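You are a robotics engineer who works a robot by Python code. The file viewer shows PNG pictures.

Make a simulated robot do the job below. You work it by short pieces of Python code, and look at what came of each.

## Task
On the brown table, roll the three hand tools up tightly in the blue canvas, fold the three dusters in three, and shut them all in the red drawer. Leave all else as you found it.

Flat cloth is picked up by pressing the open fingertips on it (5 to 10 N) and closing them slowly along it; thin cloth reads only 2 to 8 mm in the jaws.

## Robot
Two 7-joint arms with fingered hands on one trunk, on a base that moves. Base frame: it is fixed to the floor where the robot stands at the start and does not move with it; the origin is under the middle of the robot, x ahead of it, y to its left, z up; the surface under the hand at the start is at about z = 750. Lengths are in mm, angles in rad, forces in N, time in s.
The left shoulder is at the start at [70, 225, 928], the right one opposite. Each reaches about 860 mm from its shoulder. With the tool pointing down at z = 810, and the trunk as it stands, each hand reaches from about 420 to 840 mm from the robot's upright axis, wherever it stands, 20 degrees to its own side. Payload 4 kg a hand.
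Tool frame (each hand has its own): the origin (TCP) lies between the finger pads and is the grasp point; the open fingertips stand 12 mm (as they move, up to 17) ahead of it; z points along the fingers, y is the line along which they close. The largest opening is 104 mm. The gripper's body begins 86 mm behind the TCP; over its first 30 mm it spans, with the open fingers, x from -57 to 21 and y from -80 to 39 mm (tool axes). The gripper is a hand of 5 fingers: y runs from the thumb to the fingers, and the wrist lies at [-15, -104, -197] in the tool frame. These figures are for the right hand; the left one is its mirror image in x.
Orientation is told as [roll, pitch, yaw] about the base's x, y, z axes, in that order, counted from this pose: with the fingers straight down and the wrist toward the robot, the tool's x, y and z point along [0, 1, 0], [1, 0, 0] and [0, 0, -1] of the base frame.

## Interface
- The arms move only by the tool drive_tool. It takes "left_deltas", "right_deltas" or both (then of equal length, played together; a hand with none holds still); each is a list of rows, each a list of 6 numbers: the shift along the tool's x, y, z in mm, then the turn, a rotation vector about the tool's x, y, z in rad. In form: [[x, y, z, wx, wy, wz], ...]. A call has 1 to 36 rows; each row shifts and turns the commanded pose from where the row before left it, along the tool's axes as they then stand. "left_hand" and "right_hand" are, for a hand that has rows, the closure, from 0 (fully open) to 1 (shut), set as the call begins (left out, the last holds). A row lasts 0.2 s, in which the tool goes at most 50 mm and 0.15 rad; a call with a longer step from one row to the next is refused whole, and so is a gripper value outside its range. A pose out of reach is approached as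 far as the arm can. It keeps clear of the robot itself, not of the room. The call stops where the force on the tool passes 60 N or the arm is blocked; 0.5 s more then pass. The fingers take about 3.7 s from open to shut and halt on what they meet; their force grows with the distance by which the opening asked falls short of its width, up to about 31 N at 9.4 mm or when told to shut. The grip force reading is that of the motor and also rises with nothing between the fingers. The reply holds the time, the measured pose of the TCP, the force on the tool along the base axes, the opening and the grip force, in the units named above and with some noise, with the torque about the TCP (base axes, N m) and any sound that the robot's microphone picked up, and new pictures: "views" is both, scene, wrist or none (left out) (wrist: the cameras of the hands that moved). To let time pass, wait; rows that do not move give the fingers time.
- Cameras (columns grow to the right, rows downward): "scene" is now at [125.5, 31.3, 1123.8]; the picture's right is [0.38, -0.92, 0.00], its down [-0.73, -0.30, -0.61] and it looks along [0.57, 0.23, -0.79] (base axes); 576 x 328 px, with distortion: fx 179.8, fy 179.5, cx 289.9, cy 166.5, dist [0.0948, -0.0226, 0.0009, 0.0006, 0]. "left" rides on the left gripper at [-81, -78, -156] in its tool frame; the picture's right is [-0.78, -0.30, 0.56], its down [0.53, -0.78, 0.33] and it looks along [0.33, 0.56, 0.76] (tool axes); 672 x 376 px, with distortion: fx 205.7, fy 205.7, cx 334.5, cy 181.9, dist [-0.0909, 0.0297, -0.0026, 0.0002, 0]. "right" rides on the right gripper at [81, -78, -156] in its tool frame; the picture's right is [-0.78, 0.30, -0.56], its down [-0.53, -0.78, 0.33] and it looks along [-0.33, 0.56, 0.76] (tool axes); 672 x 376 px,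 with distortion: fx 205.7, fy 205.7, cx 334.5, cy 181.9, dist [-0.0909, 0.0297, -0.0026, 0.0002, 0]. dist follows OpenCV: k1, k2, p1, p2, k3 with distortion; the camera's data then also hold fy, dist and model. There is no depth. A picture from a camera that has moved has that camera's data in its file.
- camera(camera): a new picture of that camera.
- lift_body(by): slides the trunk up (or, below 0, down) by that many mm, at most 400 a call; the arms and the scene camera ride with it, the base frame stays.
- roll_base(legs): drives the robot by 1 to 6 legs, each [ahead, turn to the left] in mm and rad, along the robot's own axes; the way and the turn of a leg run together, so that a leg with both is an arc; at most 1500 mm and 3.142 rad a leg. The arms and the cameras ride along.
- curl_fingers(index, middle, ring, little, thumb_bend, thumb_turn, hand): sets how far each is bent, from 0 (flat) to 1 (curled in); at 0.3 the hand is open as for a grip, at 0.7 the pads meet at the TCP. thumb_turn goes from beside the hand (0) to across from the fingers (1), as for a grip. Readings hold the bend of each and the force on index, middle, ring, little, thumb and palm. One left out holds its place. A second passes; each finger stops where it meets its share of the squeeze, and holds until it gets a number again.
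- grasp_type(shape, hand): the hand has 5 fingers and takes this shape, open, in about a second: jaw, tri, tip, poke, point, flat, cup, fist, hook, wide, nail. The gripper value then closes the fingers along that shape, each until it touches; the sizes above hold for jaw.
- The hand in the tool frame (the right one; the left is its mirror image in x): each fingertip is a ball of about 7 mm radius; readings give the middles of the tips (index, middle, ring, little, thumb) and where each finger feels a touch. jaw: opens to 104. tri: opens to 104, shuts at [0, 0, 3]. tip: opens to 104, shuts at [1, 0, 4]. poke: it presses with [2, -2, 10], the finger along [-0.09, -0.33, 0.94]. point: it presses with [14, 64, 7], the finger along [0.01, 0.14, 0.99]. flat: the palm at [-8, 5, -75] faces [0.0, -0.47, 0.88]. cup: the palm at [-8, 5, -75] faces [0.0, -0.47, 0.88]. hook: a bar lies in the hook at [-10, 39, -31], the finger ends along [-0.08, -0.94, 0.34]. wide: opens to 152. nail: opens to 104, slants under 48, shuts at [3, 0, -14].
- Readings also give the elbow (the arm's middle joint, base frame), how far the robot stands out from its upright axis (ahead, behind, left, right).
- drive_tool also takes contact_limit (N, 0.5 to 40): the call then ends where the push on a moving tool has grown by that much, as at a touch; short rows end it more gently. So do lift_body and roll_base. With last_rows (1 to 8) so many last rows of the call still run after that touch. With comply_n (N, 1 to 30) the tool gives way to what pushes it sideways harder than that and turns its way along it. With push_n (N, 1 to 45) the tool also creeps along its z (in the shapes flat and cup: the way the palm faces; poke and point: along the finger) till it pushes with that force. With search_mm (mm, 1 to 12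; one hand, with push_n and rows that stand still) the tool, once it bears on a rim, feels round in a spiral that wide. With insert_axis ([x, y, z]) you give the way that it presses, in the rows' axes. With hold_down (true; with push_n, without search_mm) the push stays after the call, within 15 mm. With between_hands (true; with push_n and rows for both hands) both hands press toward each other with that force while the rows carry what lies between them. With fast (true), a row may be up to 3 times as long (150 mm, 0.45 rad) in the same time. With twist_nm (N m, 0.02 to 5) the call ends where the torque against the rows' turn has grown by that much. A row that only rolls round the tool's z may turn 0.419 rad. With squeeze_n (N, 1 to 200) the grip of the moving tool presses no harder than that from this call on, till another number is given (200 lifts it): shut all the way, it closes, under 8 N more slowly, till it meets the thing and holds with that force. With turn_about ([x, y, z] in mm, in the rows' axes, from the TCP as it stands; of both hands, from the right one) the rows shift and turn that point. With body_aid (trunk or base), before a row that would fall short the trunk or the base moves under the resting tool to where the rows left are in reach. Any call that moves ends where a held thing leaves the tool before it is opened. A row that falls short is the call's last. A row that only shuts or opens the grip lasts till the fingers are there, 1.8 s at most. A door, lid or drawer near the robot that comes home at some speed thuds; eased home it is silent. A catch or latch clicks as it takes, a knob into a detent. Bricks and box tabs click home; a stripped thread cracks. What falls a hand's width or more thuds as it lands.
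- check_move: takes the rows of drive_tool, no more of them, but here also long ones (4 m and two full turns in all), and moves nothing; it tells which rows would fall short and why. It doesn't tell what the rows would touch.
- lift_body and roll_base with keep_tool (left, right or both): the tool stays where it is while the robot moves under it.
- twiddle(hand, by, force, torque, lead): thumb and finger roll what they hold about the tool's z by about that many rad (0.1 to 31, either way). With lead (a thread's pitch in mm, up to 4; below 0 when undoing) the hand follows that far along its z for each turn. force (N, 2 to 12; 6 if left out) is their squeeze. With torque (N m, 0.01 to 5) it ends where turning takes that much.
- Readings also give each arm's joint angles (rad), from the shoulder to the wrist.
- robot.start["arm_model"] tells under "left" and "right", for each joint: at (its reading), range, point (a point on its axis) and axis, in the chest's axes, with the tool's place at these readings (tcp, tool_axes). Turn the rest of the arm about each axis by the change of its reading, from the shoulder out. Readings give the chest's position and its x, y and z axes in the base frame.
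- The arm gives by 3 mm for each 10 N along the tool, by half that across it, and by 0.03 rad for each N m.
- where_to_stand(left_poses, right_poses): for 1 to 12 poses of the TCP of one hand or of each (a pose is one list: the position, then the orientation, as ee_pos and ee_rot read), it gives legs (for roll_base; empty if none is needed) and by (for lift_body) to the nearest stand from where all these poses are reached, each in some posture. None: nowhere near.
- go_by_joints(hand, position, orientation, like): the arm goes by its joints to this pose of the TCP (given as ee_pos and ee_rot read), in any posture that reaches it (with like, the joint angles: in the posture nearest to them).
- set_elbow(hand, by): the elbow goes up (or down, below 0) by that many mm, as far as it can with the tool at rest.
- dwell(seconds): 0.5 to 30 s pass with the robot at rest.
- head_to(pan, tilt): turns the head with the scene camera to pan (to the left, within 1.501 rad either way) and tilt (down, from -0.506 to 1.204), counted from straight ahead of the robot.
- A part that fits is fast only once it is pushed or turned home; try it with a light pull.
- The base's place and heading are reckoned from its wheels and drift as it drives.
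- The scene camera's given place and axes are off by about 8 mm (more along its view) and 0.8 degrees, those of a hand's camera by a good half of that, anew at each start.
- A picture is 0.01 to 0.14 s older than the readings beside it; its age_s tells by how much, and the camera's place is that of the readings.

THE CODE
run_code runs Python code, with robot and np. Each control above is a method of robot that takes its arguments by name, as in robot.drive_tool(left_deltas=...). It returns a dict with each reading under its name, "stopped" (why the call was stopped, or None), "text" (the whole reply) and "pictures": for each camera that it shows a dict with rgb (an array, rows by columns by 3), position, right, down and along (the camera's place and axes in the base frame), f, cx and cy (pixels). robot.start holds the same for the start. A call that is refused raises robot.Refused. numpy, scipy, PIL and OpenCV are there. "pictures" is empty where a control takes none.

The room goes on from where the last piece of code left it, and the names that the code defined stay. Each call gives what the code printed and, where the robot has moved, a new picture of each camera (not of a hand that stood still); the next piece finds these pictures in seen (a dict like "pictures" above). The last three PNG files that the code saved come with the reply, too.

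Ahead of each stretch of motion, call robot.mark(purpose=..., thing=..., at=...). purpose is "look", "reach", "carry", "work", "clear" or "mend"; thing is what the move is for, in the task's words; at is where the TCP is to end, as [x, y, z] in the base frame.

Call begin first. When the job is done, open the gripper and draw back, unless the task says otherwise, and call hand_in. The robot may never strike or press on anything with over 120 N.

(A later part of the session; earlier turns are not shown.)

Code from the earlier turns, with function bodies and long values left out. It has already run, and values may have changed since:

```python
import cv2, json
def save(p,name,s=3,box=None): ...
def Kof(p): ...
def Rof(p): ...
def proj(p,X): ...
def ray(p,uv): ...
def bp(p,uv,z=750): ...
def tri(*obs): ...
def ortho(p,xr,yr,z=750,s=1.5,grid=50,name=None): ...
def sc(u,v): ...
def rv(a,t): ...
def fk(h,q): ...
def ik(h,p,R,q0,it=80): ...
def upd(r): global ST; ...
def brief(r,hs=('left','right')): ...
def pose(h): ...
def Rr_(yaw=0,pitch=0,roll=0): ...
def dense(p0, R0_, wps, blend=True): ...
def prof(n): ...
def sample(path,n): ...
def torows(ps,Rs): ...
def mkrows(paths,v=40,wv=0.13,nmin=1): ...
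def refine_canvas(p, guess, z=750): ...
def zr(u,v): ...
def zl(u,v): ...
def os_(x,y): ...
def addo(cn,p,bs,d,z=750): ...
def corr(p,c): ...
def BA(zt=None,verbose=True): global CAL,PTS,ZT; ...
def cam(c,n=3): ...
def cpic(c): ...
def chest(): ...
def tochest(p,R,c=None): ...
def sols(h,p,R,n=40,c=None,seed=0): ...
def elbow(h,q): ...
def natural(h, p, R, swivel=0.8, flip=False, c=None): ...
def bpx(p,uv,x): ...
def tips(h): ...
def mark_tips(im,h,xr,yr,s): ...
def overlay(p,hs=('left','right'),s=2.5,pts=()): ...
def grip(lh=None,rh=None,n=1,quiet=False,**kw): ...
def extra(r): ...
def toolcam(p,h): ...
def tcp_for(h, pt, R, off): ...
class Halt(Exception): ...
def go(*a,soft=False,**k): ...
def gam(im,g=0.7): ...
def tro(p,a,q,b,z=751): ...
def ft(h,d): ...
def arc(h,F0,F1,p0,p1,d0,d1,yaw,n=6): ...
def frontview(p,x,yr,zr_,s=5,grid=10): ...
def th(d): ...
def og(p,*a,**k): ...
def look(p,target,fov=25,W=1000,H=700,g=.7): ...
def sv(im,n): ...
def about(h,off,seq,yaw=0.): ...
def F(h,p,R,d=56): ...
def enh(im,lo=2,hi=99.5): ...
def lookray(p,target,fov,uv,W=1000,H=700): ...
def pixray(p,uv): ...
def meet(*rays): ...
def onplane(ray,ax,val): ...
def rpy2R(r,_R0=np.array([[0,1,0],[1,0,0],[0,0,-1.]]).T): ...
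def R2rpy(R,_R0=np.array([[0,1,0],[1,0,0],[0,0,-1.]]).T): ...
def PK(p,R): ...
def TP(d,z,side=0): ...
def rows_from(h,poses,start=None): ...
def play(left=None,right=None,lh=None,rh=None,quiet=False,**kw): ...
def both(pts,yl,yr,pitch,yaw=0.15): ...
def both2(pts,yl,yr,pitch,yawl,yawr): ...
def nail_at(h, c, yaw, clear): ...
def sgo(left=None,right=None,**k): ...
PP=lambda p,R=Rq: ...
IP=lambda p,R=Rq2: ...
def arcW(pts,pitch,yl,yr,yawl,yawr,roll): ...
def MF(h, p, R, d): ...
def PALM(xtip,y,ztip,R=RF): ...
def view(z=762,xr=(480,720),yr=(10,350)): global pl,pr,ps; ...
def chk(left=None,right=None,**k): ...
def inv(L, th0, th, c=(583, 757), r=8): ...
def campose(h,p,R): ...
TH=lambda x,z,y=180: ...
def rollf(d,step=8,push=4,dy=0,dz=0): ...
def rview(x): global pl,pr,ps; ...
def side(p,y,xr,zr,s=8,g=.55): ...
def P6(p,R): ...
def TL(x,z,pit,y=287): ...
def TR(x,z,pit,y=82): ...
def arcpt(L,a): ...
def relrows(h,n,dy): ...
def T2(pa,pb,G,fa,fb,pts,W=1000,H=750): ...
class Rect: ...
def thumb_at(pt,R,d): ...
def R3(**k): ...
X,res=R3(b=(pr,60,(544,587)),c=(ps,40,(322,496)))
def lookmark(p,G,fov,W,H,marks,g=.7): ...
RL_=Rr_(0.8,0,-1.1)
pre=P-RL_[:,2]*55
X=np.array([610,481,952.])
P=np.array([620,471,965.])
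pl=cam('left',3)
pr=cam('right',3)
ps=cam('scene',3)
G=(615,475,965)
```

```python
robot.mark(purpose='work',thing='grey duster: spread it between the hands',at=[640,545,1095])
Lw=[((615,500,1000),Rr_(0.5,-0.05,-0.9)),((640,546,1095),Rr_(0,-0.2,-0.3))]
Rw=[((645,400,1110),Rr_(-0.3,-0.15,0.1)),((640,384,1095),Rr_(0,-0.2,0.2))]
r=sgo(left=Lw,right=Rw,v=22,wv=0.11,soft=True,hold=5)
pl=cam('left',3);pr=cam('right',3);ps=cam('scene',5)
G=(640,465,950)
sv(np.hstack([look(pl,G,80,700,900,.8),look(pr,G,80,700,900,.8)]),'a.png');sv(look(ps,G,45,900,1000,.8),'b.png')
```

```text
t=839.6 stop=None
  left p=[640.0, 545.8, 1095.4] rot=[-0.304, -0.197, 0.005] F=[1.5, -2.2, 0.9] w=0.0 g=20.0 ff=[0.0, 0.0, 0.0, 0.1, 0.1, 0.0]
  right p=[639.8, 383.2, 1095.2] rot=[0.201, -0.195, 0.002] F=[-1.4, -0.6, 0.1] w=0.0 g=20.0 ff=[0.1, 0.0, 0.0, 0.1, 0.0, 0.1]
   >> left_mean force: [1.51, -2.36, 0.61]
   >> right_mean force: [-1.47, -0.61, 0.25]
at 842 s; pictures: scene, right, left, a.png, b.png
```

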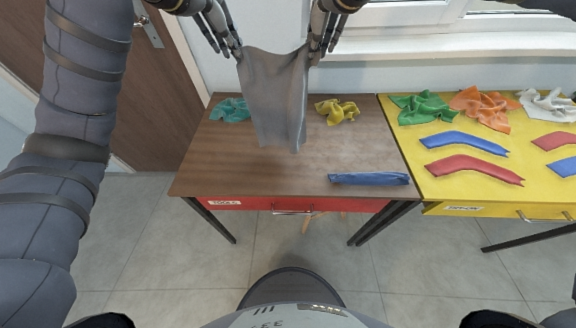

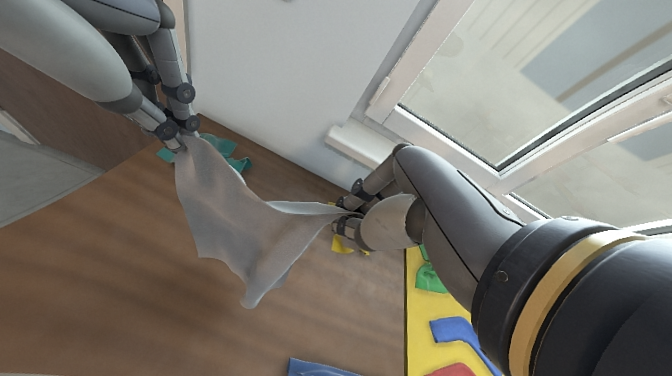

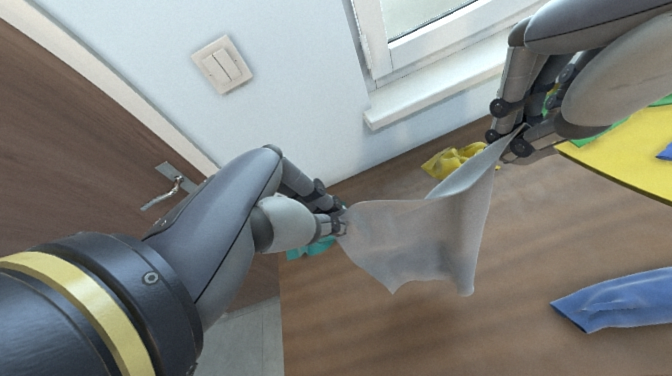

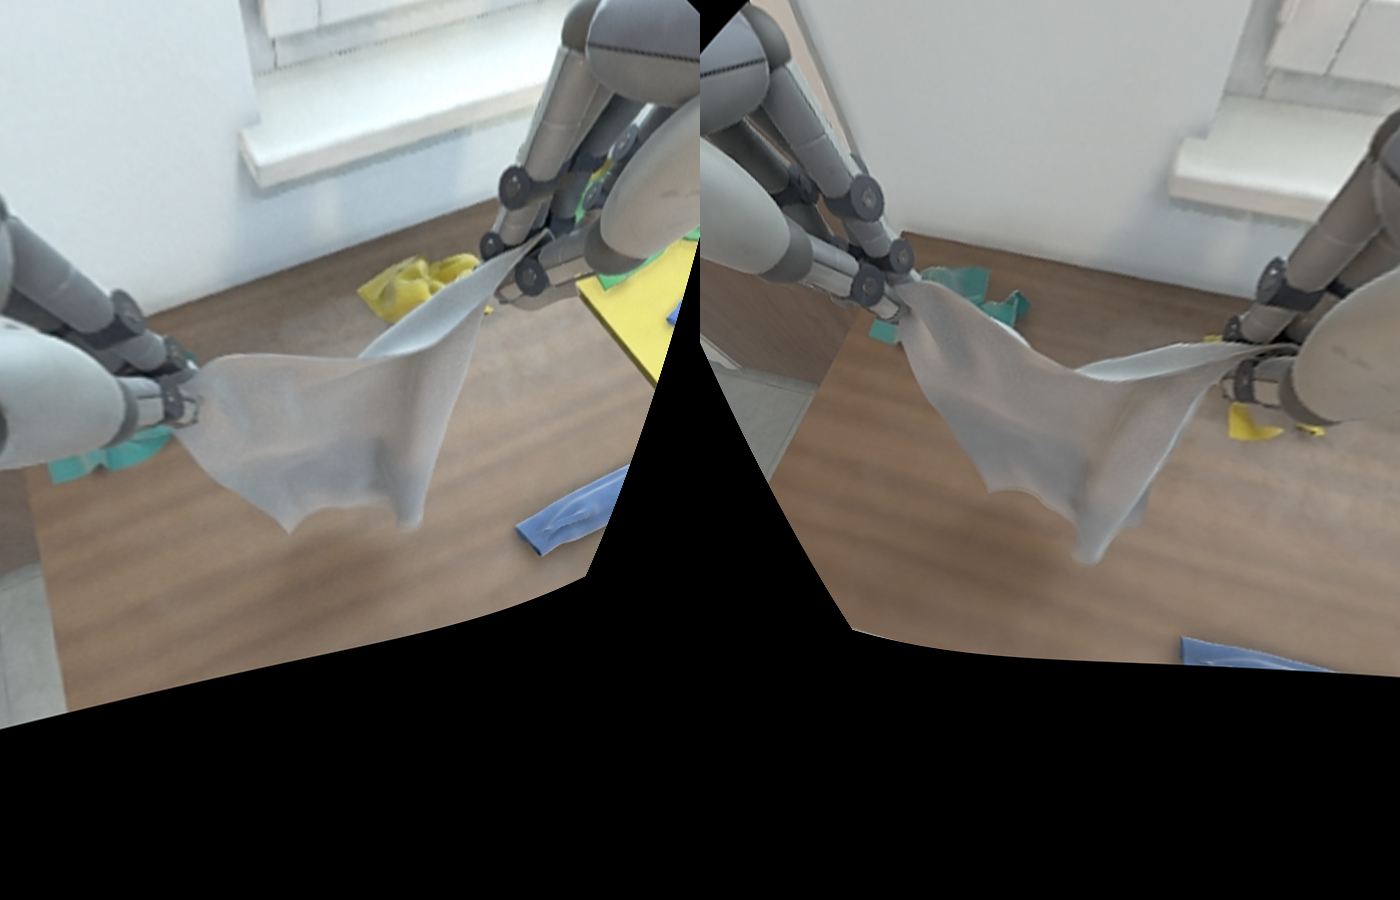

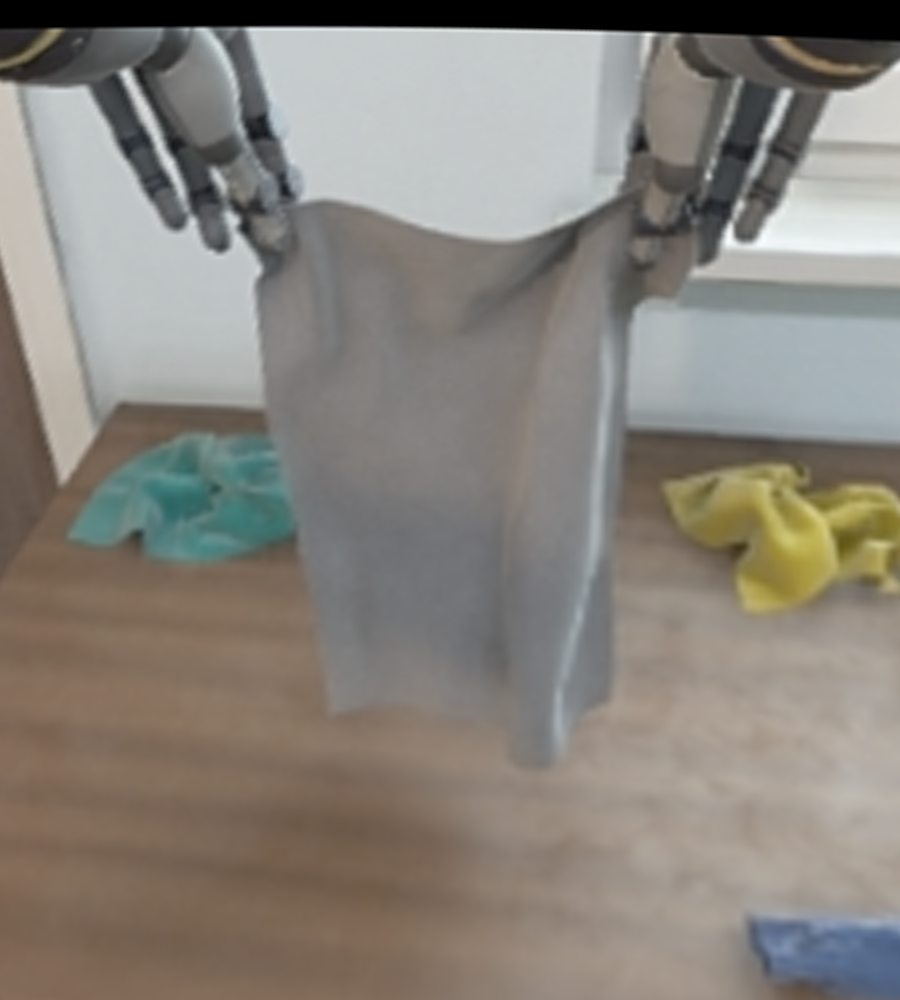

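```python
RB=Rect(pl,pr,(630,465,830),330,g=.8);RB.show('a.png')
RT=Rect(pl,pr,(640,465,1075),260,g=.8);RT.show('b.png')
sv(np.hstack([look(pl,(640,385,1080),35,700,800,.8),look(pr,(640,385,1080),35,700,800,.8)]),'c.png')
```

```text
at 842 s; pictures: a.png, b.png, c.png
```

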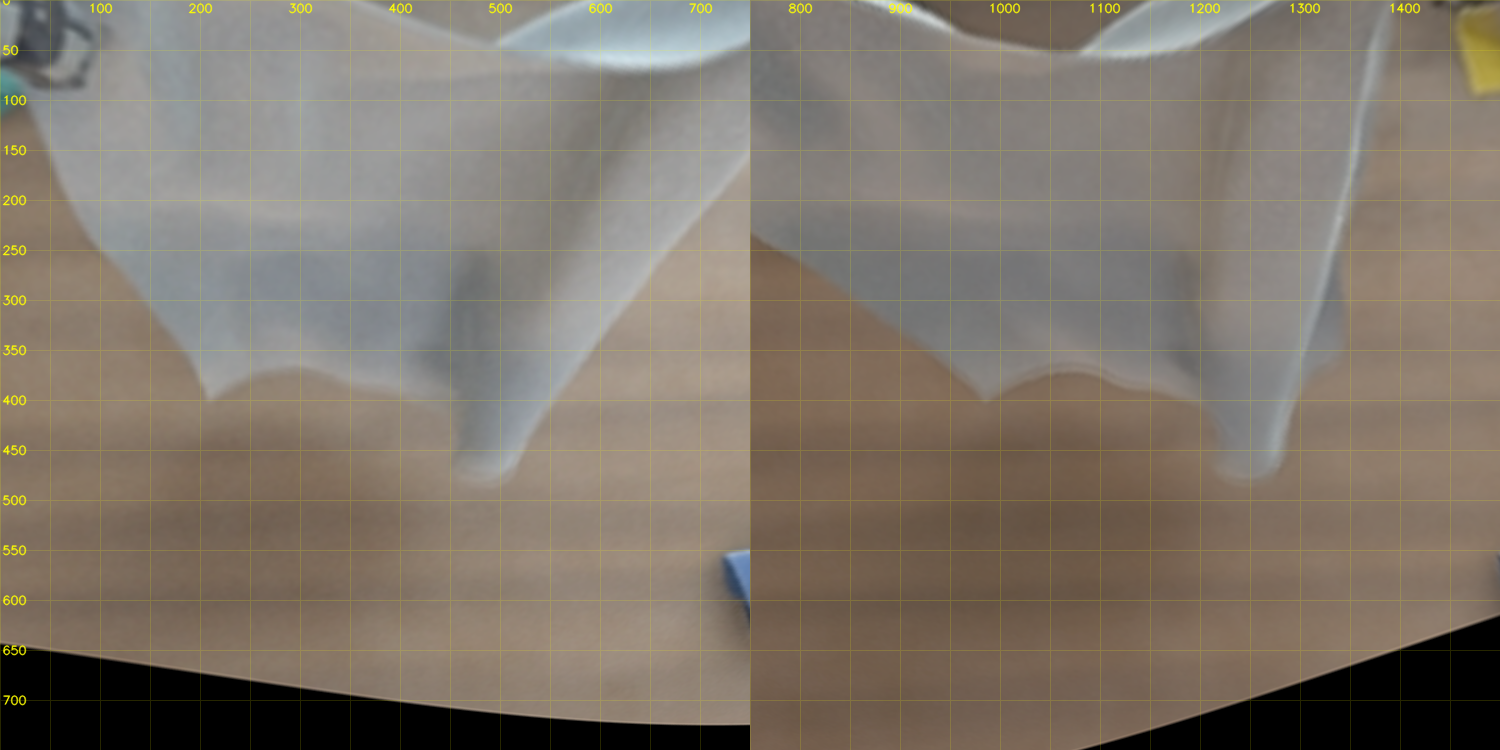

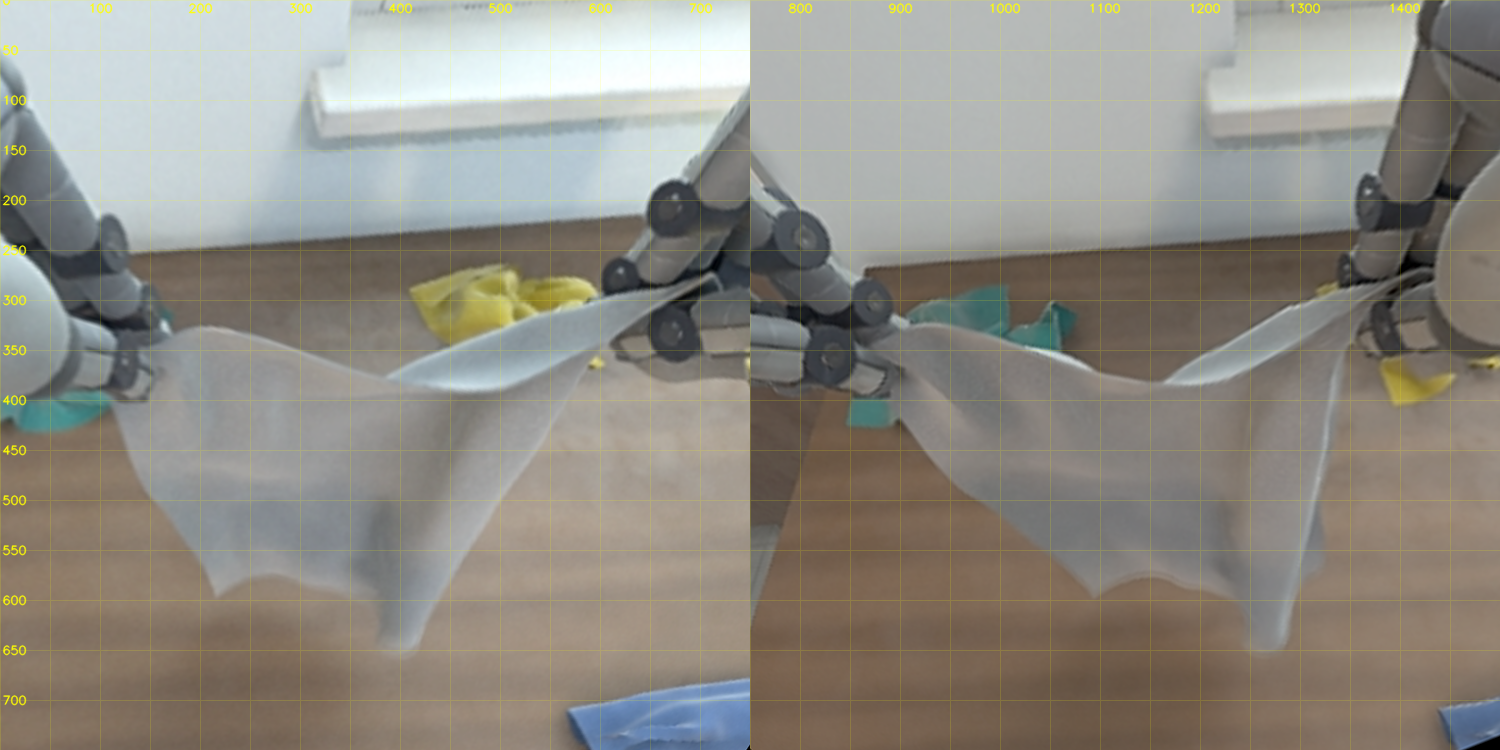

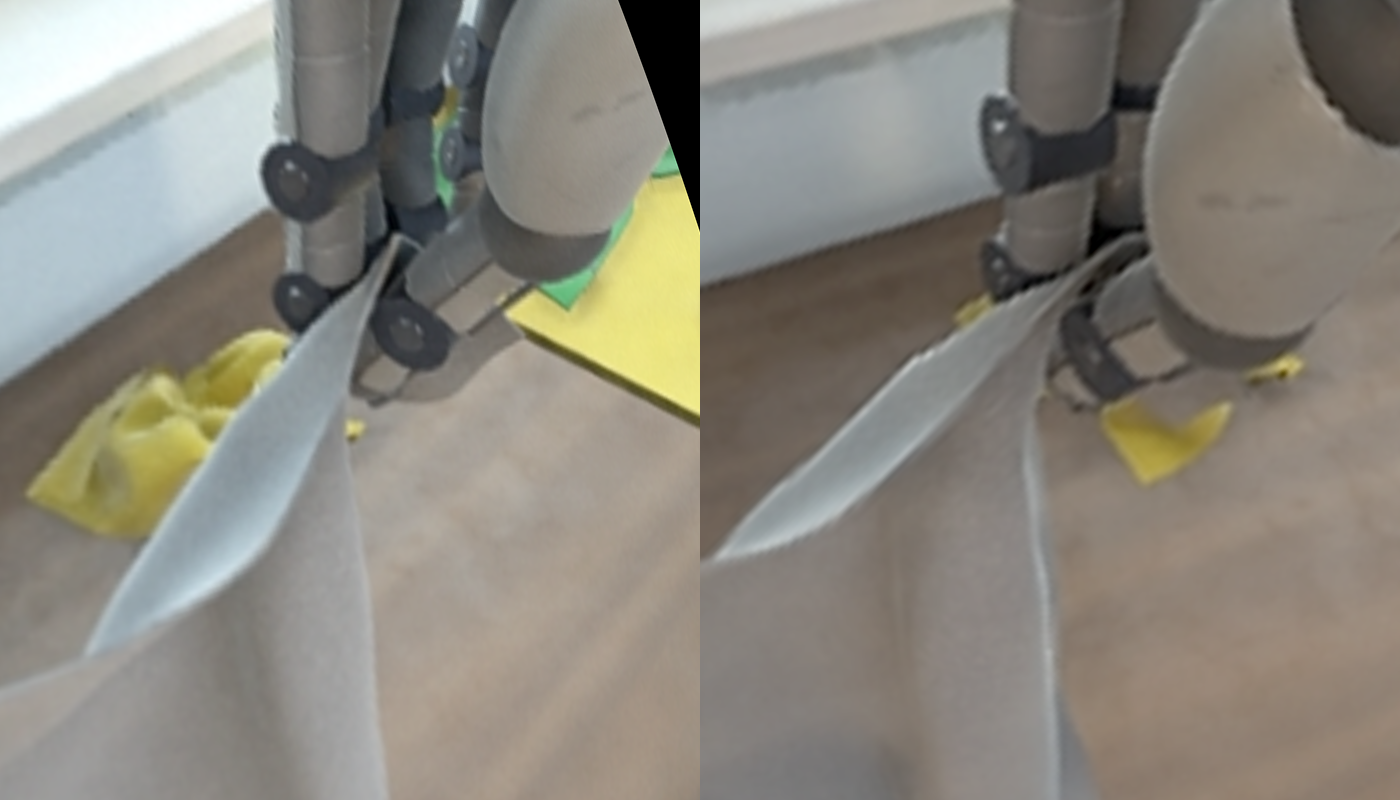

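```python
print('BL',RB.tri(209,987,400)); print('hump',RB.tri(295,1070,370)); print('pleat',RB.tri(485,1247,482)); print('pleatL',RB.tri(458,1215,465),'pleatR',RB.tri(515,1278,465))
d=RB.pt(1340-750,358)-pr['position'];d/=np.linalg.norm(d)
print('BR',meet((pr['position'],d),lookray(ps,(640,465,950),45,(610,700),900,1000)))
print('BL3',meet(lookray(ps,(640,465,950),45,(331,714),900,1000),(pr['position'],(RB.pt(987-750,400)-pr['position'])/np.linalg.norm(RB.pt(987-750,400)-pr['position']))))
for ua,ub,v in [(205,925,327),(300,1025,350),(450,1160,386),(575,1290,350),(660,1370,300),(708,1420,272)]: print('top',RT.tri(ua,ub,v))
```

```text
BL [643.7 543.4 749.8]
hump [652.2 497.5 762.6]
pleat [583.2 414.7 787.2]
pleatL [590.4 429.1 802.7] pleatR [589.9 399.1 786.1]
BR (array([630.2, 370.4, 821.7]), [1.6, 1.6])
BL3 (array([635.1, 536.4, 786.1]), [0.8, 0.8])
top [ 644.8  521.2 1104.1]
top [ 638.2  492.5 1096.9]
top [ 619.1  450.6 1099.3]
top [ 626.3  411.1 1101.7]
top [ 634.5  386.8 1112.1]
top [ 640.9  370.9 1115.3]
at 842 s; pictures: none, as the robot has not moved
```

```python
robot.mark(purpose='work',thing='grey duster: run the right pinch out along the hem',at=[640,356,1095])
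p,R=pose('right')
r=play(right=[(p,R)]*2+[(p+[0,-4*(i+1),0],R) for i in range(6)]+[(p+[0,-24,0],R)],rh=1.0,squeeze_n=2)
pl=cam('left',3);pr=cam('right',3);ps=cam('scene',5)
G=(640,455,950)
sv(np.hstack([look(pl,G,85,700,800,.8),look(pr,G,85,700,800,.8)]),'a.png');sv(look(ps,G,45,900,1000,.8),'b.png')
print(r['text'][:900])
```

```text
t=843.9 stop=None
  right p=[639.7, 359.3, 1094.9] rot=[0.202, -0.195, 0.002] F=[-0.4, 0.5, -0.1] w=0.0 g=2.3 ff=[0.0, 0.1, 0.0, 0.1, 0.0, 0.0]
time_s: 843.9
left_ee_pos: [640.0, 545.4, 1095.4]
left_ee_rot: [-0.304, -0.197, 0.005]
left_contact_force: [1.3, -2.8, 1.0]
left_wrist_torque: [0.19, 0.24, 0.26]
left_gripper_width: 0.0
left_grasp_force: 20.2
left_shape: jaw
left_bend: [0.66, 0.71, 0.72, 0.72, 0.32, 1.0]
left_finger forces: [0.0, 0.0, 0.0, 0.1, 0.0, 0.0]
left_fingertips: [[-6.5, 7.1, 5.2], [11.0, 3.3, 3.8], [28.2, 0.7, 1.4], [42.0, 2.2, -11.9], [1.1, -3.9, 4.5]]
left_joint angles: [1.255, 0.522, -0.599, 1.878, 0.867, -1.703, 0.92]
left_elbow: [401.0, 801.0, 1024.0]
right_ee_pos: [639.7, 359.3, 1094.9]
right_ee_rot: [0.202, -0.195, 0.002]
right_contact_force: [-0.4, 0.5, -0.1]
right_wrist_torque: [0.01, 0.0, 0.14]
right_gripper_width: 0.0
right_grasp_force: 2.3
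right_shape: jaw
right_bend: [0.68, 0.71, 0.72, 0.72, 0.7, 1.0]
right_finger forces: [0.0, 0.1, 0.0, 0.1, 0.0, 0.0]
right_fingertips: [[7.3, 3.9, 4.7], [-10.4, 2.3
at 847 s; pictures: scene, right, a.png, b.png
```

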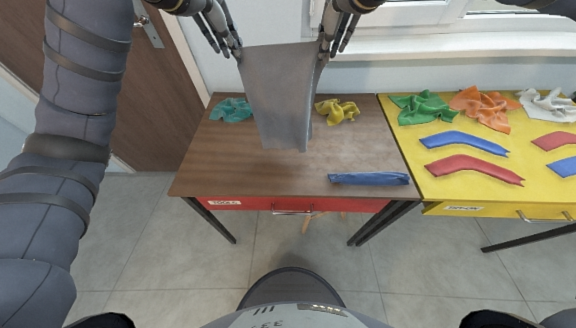

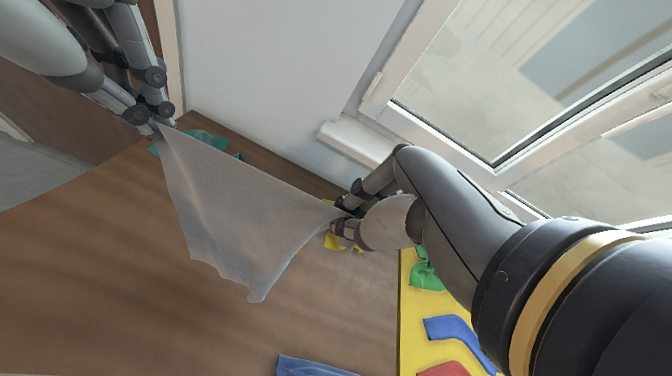

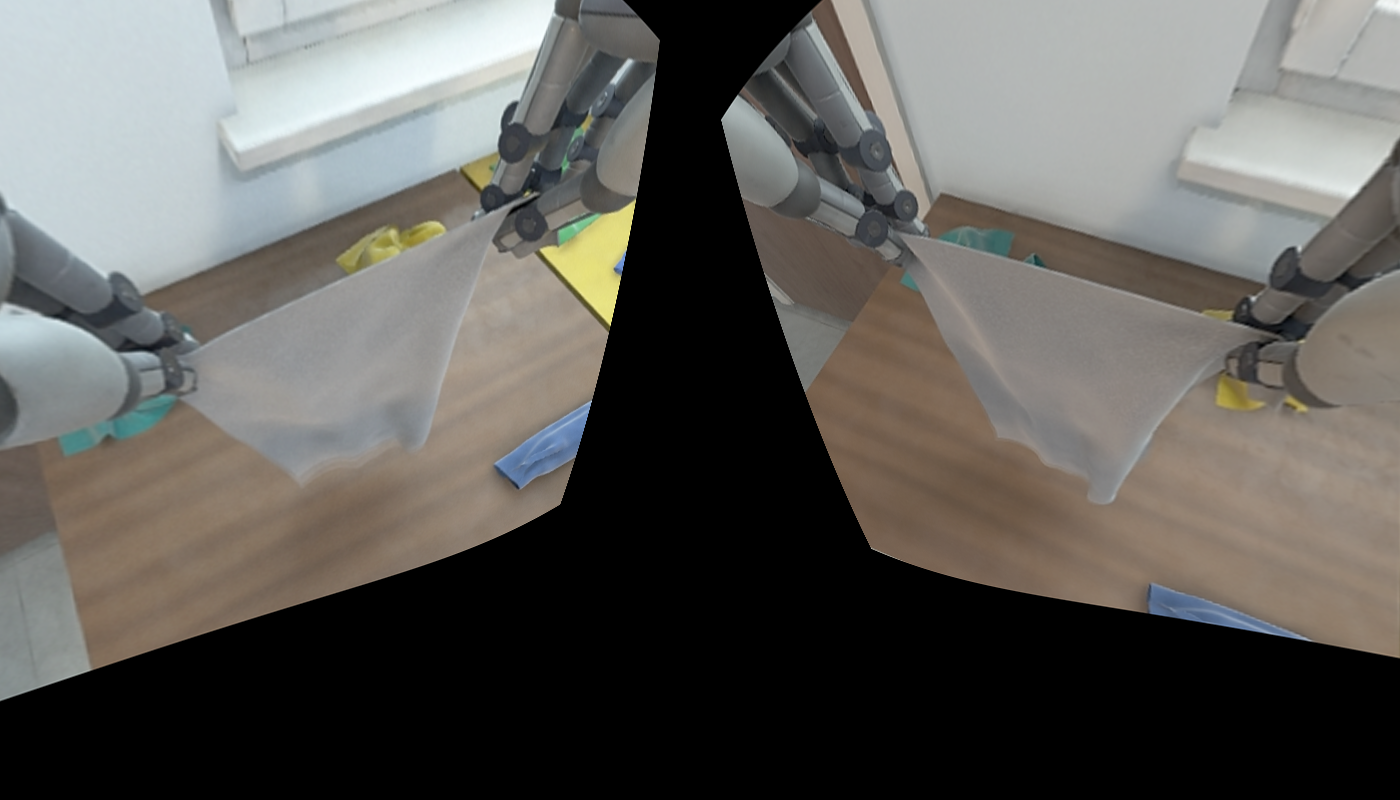

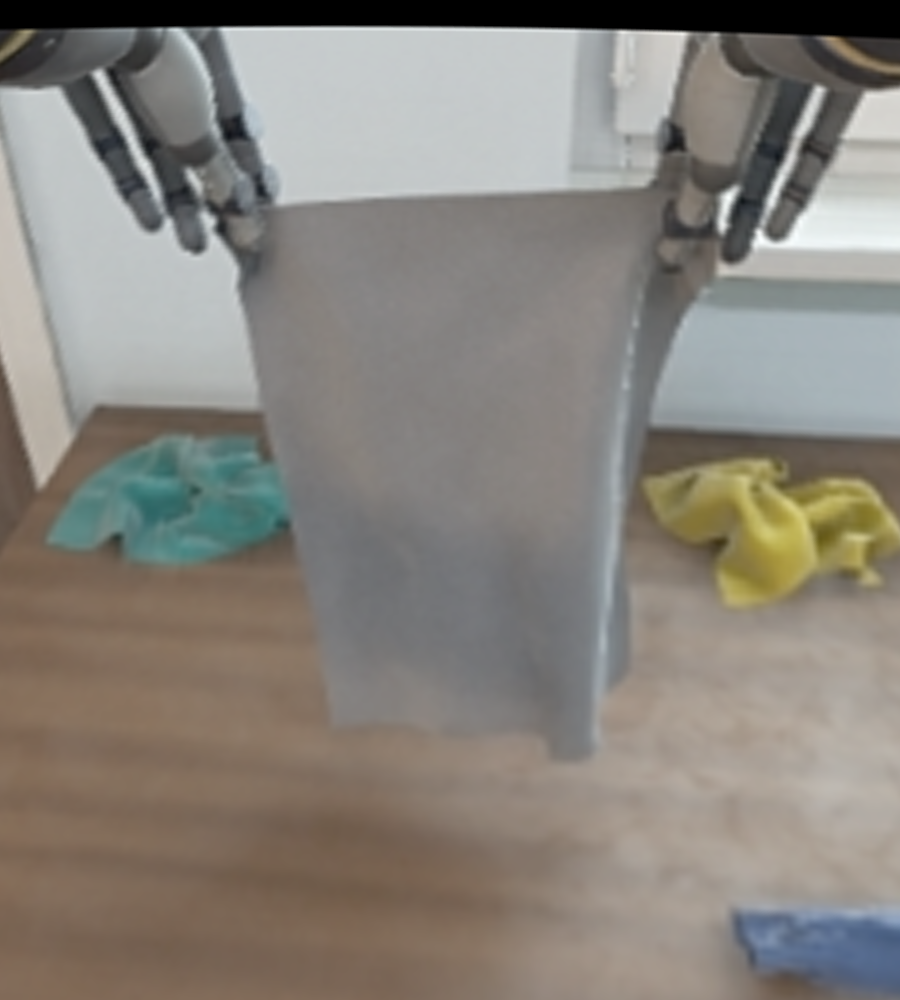

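```python
ps=cam('scene',12)
sv(np.hstack([look(pl,(640,355,1085),28,600,700,.8),look(pr,(640,355,1085),32,600,700,.8),look(ps,(640,355,1080),12,600,700,.9)]),'c.png')
sv(np.hstack([look(pl,(640,545,1090),28,600,700,.8),look(pr,(640,545,1090),25,600,700,.8),look(ps,(640,545,1090),12,600,700,.9)]),'d.png')
```

```text
at 847 s; pictures: c.png, d.png
```

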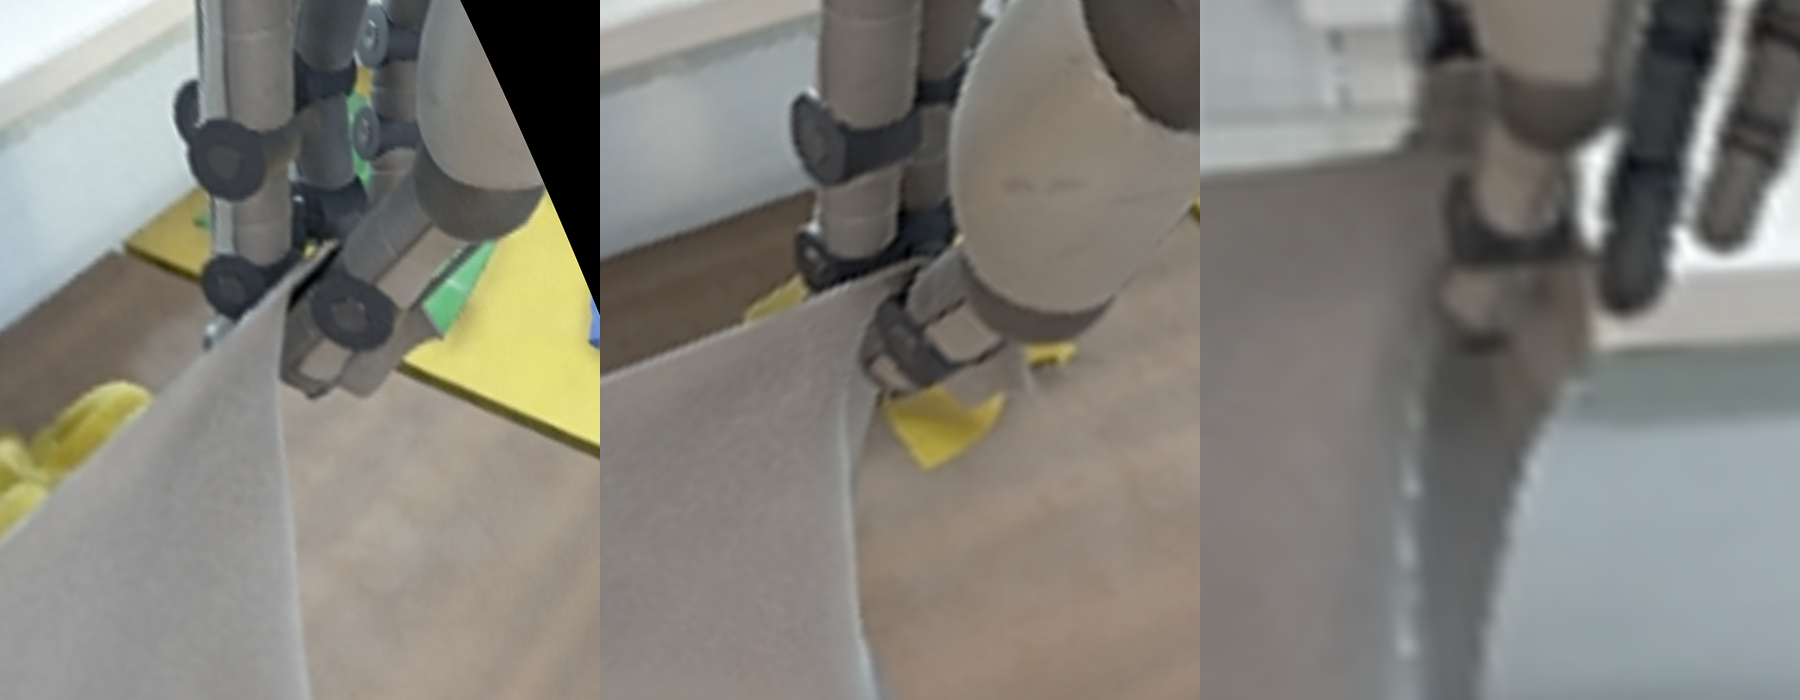

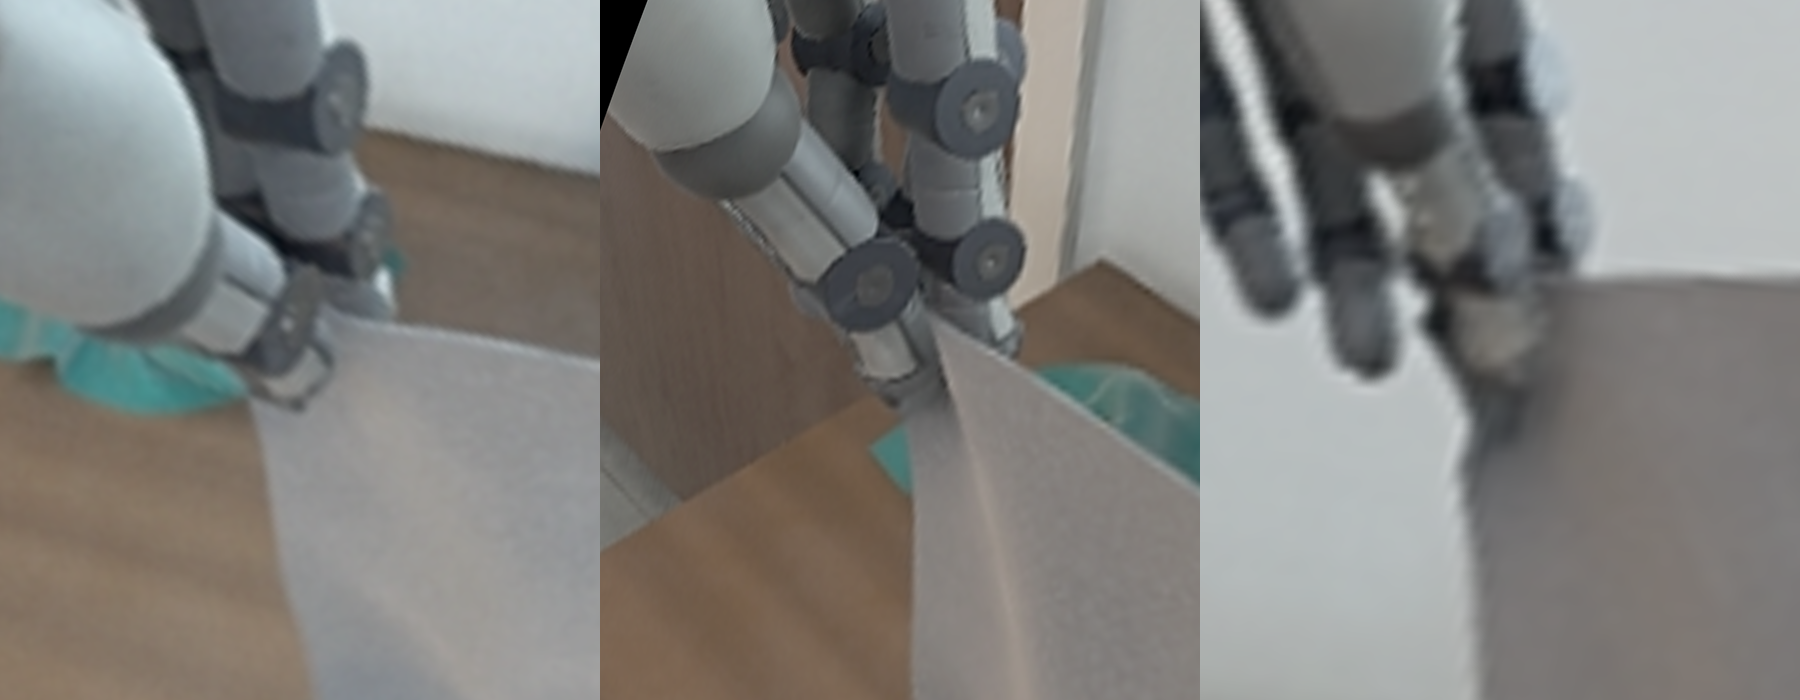

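```python
import time
class Rod:
    # heavy elastica, node 0 in the hand; quasi-static with Coulomb friction and self-contact
    def __init__(s,L,Lb,x,z,ds=5.,mu=.45,mus=.6,t=2.5,th0=-np.pi/2,kclamp=.3):
        s.n=int(round(L/ds));s.ds=L/s.n;s.B=Lb**3;s.mu=mu;s.mus=mus;s.t=t;s.kc=kclamp
        s.th=np.full(s.n,-np.pi/2);s.h=np.array([x,z],float);s.th0=th0;s.X=s.pos(s.th);s.k=40.
        s.Lt=np.tril(np.ones((s.n+1,s.n)),-1);s.N=np.zeros(s.n+1);s.sc=[]
        D=np.zeros((s.n,s.n));D[0,0]=1
        for i in range(1,s.n): D[i,i]=1;D[i,i-1]=-1
        s.D=D;s.w=np.full(s.n,s.B/s.ds);s.w[0]*=kclamp
    def pos(s,th): return s.h+np.vstack([[0,0],np.cumsum(s.ds*np.c_[np.cos(th),np.sin(th)],0)])
    def pairs(s,X):
        A=X[:-1];E=X[1:]-A
        d=X[:,None]-A[None];u=np.clip((d*E[None]).sum(-1)/s.ds**2,0,1);v=d-u[...,None]*E[None];r=np.linalg.norm(v,axis=-1)
        i,j=np.indices(r.shape);r[np.abs(i-j-.5)<3]=99
        jm=r.argmin(1);out=[]
        for a in np.where(r.min(1)<s.t+5)[0]:
            b=jm[a];out.append((a,b,u[a,b],v[a,b]/max(r[a,b],1e-6)))
        return out
    def step(s,h,th0=None,outer=3):
        X0=s.X.copy();s.h=np.array(h,float)
        if th0 is not None:s.th0=th0
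        P=s.pairs(X0);n=s.n
        C=np.zeros((len(P),n+1));Nn=np.zeros((len(P),2))
        for q,(a,b,u,nn) in enumerate(P): C[q,a]+=1;C[q,b]-=1-u;C[q,b+1]-=u;Nn[q]=nn
        Tt=np.c_[-Nn[:,1],Nn[:,0]];ref=np.zeros(n);ref[0]=s.th0;eps=.15
        Ns=s.k*.5*np.maximum(0,s.t-((C@X0)*Nn).sum(1));Ng=s.k*np.maximum(0,-X0[:,1]+s.t/2)
        def EG(th,H=False):
            X=s.pos(th);k=s.D@th-ref;E=.5*(s.w*k*k).sum()+s.ds*X[:,1].sum()
            g=np.zeros_like(X);g[:,1]+=s.ds
            pen=np.maximum(0,s.t/2-X[:,1]);E+=.5*s.k*(pen**2).sum();g[:,1]-=s.k*pen
            dx=X[:,0]-X0[:,0];rr=np.sqrt(dx*dx+eps**2);E+=s.mu*(Ng*rr).sum();g[:,0]+=s.mu*Ng*dx/rr
            dd=X-X0;E+=.5*.002*(dd**2).sum();g+=.002*dd
            p2=np.maximum(0,s.t-((C@X)*Nn).sum(1));E+=.25*s.k*(p2**2).sum();g-=C.T@((.5*s.k*p2)[:,None]*Nn)
            sl=((C@dd)*Tt).sum(1);r2=np.sqrt(sl*sl+eps**2);E+=s.mus*(Ns*r2).sum();g+=C.T@((s.mus*Ns*sl/r2)[:,None]*Tt)
            if not H: return E
            Jx=s.Lt*(-s.ds*np.sin(th));Jz=s.Lt*(s.ds*np.cos(th))
            G=s.D.T@(s.w*k)+Jx.T@g[:,0]+Jz.T@g[:,1]
            Hm=s.D.T@(s.w[:,None]*s.D)+Jz.T@((s.k*(pen>0)+.002)[:,None]*Jz)+Jx.T@((s.mu*Ng/rr+.002)[:,None]*Jx)
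            if len(P):
                cx,cz=C@Jx,C@Jz;Jn=cx*Nn[:,:1]+cz*Nn[:,1:];Jt=cx*Tt[:,:1]+cz*Tt[:,1:]
                Hm+=Jn.T@((.5*s.k*(p2>0))[:,None]*Jn)+Jt.T@((s.mus*Ns/r2)[:,None]*Jt)
            F=s.Lt.T@g;Hm+=np.diag(np.maximum(0,-s.ds*(F[:,0]*np.cos(th)+F[:,1]*np.sin(th))))
            return E,G,Hm,pen,p2
        th=s.th
        for o in range(outer):
            for it in range(25):
                E,G,Hm,pen,p2=EG(th,True);d=-np.linalg.solve(Hm,G);a=1.
                while a>1e-3 and EG(th+a*d)>E: a*=.5
                th=th+a*d
                if -(G@d)<.3: break
            Ng=.5*Ng+.5*s.k*pen;Ns=.5*Ns+.25*s.k*p2
        s.th=th;s.X=s.pos(th)
    def run(s,wps,step=3.):
        out=[]
        for w in wps:
            a=s.h.copy();t0=s.th0;t1=-np.pi/2-w[2] if len(w)>2 else t0
            m=max(1,int(np.ceil(np.linalg.norm(np.array(w[:2])-a)/step)))
            for i in range(1,m+1): s.step(a+(np.array(w[:2])-a)*i/m,t0+(t1-t0)*i/m)
            out.append(s.X.copy())
        return out
def plotrods(Xs,xr=(380,800),zr=(-10,340),sc=2.5,name='s.png'):
    im=np.full((int((zr[1]-zr[0])*sc),int((xr[1]-xr[0])*sc),3),255,np.uint8)
    f=lambda X: np.c_[(X[:,0]-xr[0])*sc,(zr[1]-X[:,1])*sc].astype(np.int32)
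    for x in range(int(np.ceil(xr[0]/20)*20),xr[1],20):
        c=int((x-xr[0])*sc);cv2.line(im,(c,0),(c,im.shape[0]),(230,230,230),1);cv2.putText(im,str(x),(c-12,im.shape[0]-4),0,.35,(0,0,0),1)
    for i,X in enumerate(Xs):
        col=tuple(int(c) for c in cv2.applyColorMap(np.uint8([[255*i/max(1,len(Xs)-1)]]),cv2.COLORMAP_JET)[0,0][::-1])
        cv2.polylines(im,[f(X)],False,col,2 if i==len(Xs)-1 else 1,cv2.LINE_AA)
    if name: sv(im,name)
    return im
t=time.time()
rd=Rod(309,18,620,330)
Xs=rd.run([(595,305,0),(530,270,0),(450,215,0),(420,170,0),(500,150,0),(570,125,0),(610,90,0),(600,70,0),(540,75,-.2),(490,50,-.4),(470,25,-.6)])
print(time.time()-t,[X[-1].round() for X in Xs]);plotrods(Xs)
```

```text
0.9708342552185059 [array([602.,   1.]), array([601.,   1.]), array([597.,   1.]), array([596.,   1.]), array([596.,   1.]), array([596.,   1.]), array([597.,   1.]), array([597.,   1.]), array([596.,   1.]), array([596.,   1.]), array([596.,   1.])]
at 847 s; pictures: s.png
```

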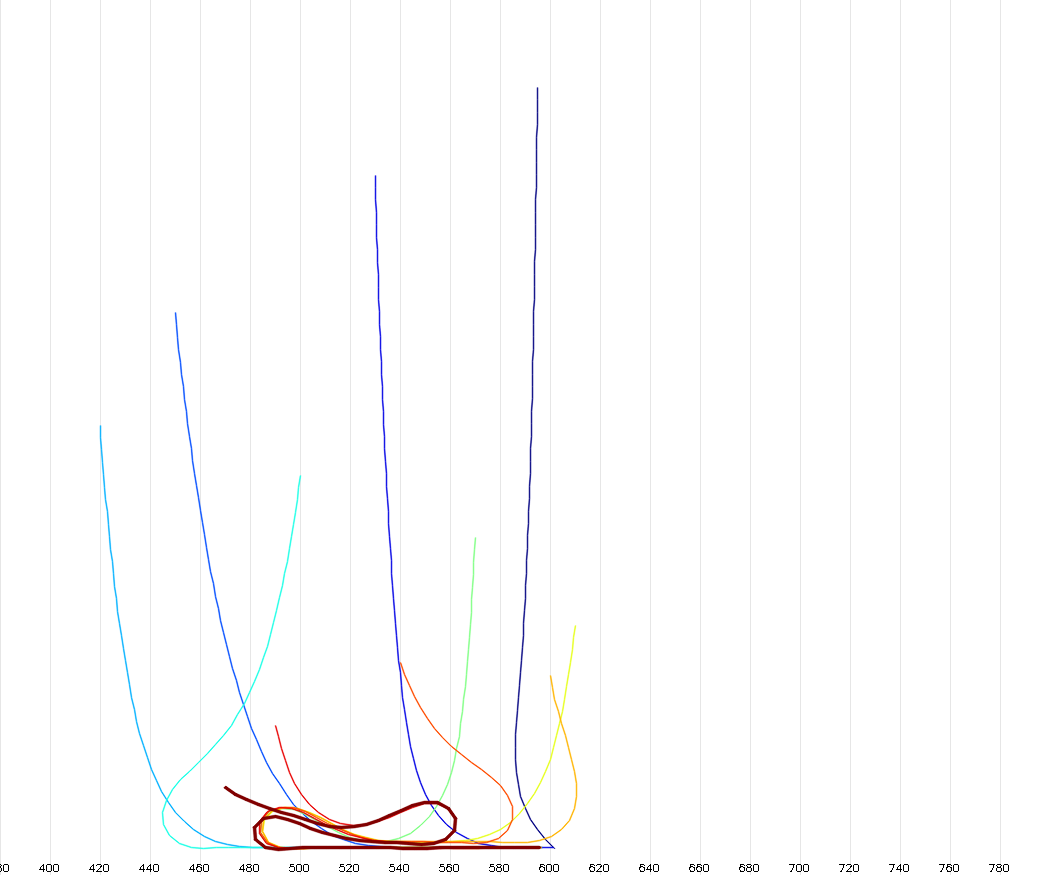

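```python
def W2(pts,yl,yr,yawl=0.,yawr=0.,rl=-0.3,rr=0.2):
    # pts: (x, height over table, pitch)
    return dict(left=[((x,yl,750+h),Rr_(yawl,p,rl)) for x,h,p in pts],right=[((x,yr,750+h),Rr_(yawr,p,rr)) for x,h,p in pts])
path=[(700,335,-.2),(675,303,-.2),(600,255,-.2),(480,170,-.2),(400,200,0),(470,185,0),(560,130,0),(590,85,0),(520,65,-.2),(470,20,-.6)]
for yl in (765,740,700):
  for yawr in (0,.2):
    print(yl,yawr,chk(**W2(path,yl,yl-183,0,yawr)))
for Lb in (14,20,26):
    rd=Rod(309,Lb,700,335);Xs=rd.run(path[1:5]);print(Lb,[X[-1].round() for X in Xs])
plotrods(Xs)
```

```text
765 0 every row is in reach
765 0.2 every row is in reach
740 0 every row is in reach
740 0.2 every row is in reach
700 0 left hand would fall short: row 18, 19 (row 18: joint 4 at its end (1 is at the shoulder); short by 5.0 mm and 0.0 rad; another posture of the arm reaches the last pose; with body_aid the robot looks for a place from which the rows are in reach)
700 0.2 left hand would fall short: row 18, 19 (row 18: joint 4 at its end (1 is at the shoulder); short by 5.0 mm and 0.0 rad; another posture of the arm reaches the last pose; with body_aid the robot looks for a place from which the rows are in reach)
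14 [array([683.,   1.]), array([682.,   1.]), array([677.,   1.]), array([570.,   1.])]
20 [array([683.,   0.]), array([683.,   1.]), array([678.,   1.]), array([571.,   1.])]
26 [array([683.,   0.]), array([684.,   1.]), array([679.,   1.]), array([572.,   1.])]
at 847 s; pictures: scene, s.png
```

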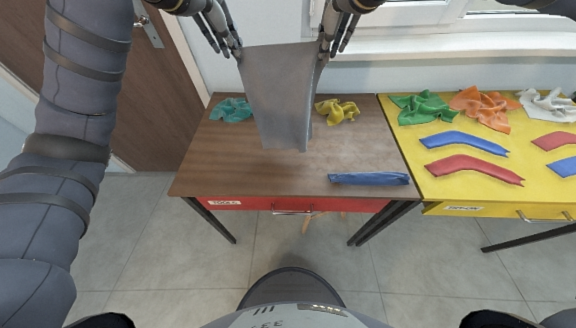

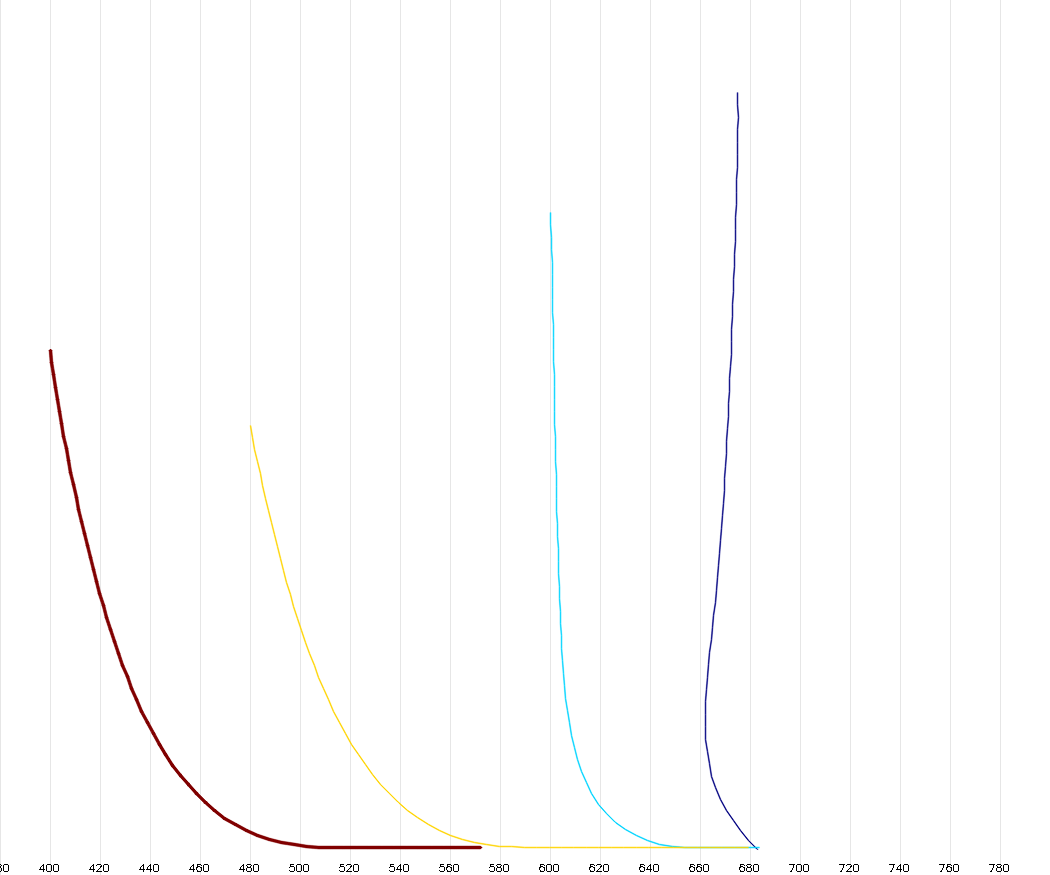

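```python
YL,YR=765,582
robot.mark(purpose='work',thing='grey duster: lay down the first third',at=[480,765,920])
r=sgo(**W2([(715,340,-.2)],YL,YR),v=30,rh=1.0,lh=1.0,squeeze_n=18,soft=True,hold=1)
r=sgo(**W2([(680,303,-.2),(600,255,-.2),(480,170,-.2)],YL,YR),v=20,soft=True,hold=2)
pl=cam('left',3);pr=cam('right',3);ps=cam('scene',5)
sv(np.hstack([og(pl,(460,760),(510,830),751,2.2,20),og(pr,(460,760),(510,830),751,2.2,20)]),'o.png')
sv(look(ps,(570,670,800),45,1100,900,.8),'b.png')
```

```text
t=849.5 stop=None
  left p=[715.7, 765.3, 1091.0] rot=[-0.295, -0.204, 0.002] F=[2.0, -2.3, 0.9] w=0.0 g=18.1 ff=[0.0, 0.0, 0.0, 0.1, 0.0, 0.0]
  right p=[715.9, 582.4, 1089.7] rot=[0.199, -0.199, -0.005] F=[-1.4, -1.0, -1.0] w=0.0 g=18.4 ff=[0.0, 0.0, 0.0, 0.0, 0.0, 0.1]
t=853.9 stop=None
  left p=[479.0, 766.5, 919.8] rot=[-0.302, -0.197, -0.005] F=[2.2, -0.7, 0.8] w=0.0 g=17.8 ff=[0.1, 0.0, 0.0, 0.0, 0.0, 0.0]
  right p=[480.5, 581.5, 919.6] rot=[0.197, -0.204, 0.004] F=[-1.4, -0.3, -0.6] w=0.0 g=17.9 ff=[0.0, 0.0, 0.0, 0.0, 0.0, 0.1]
   >> left_mean force: [1.73, -0.64, 0.54]
   >> right_mean force: [-1.26, -0.44, -0.52]
at 854 s; pictures: scene, right, left, o.png, b.png
```

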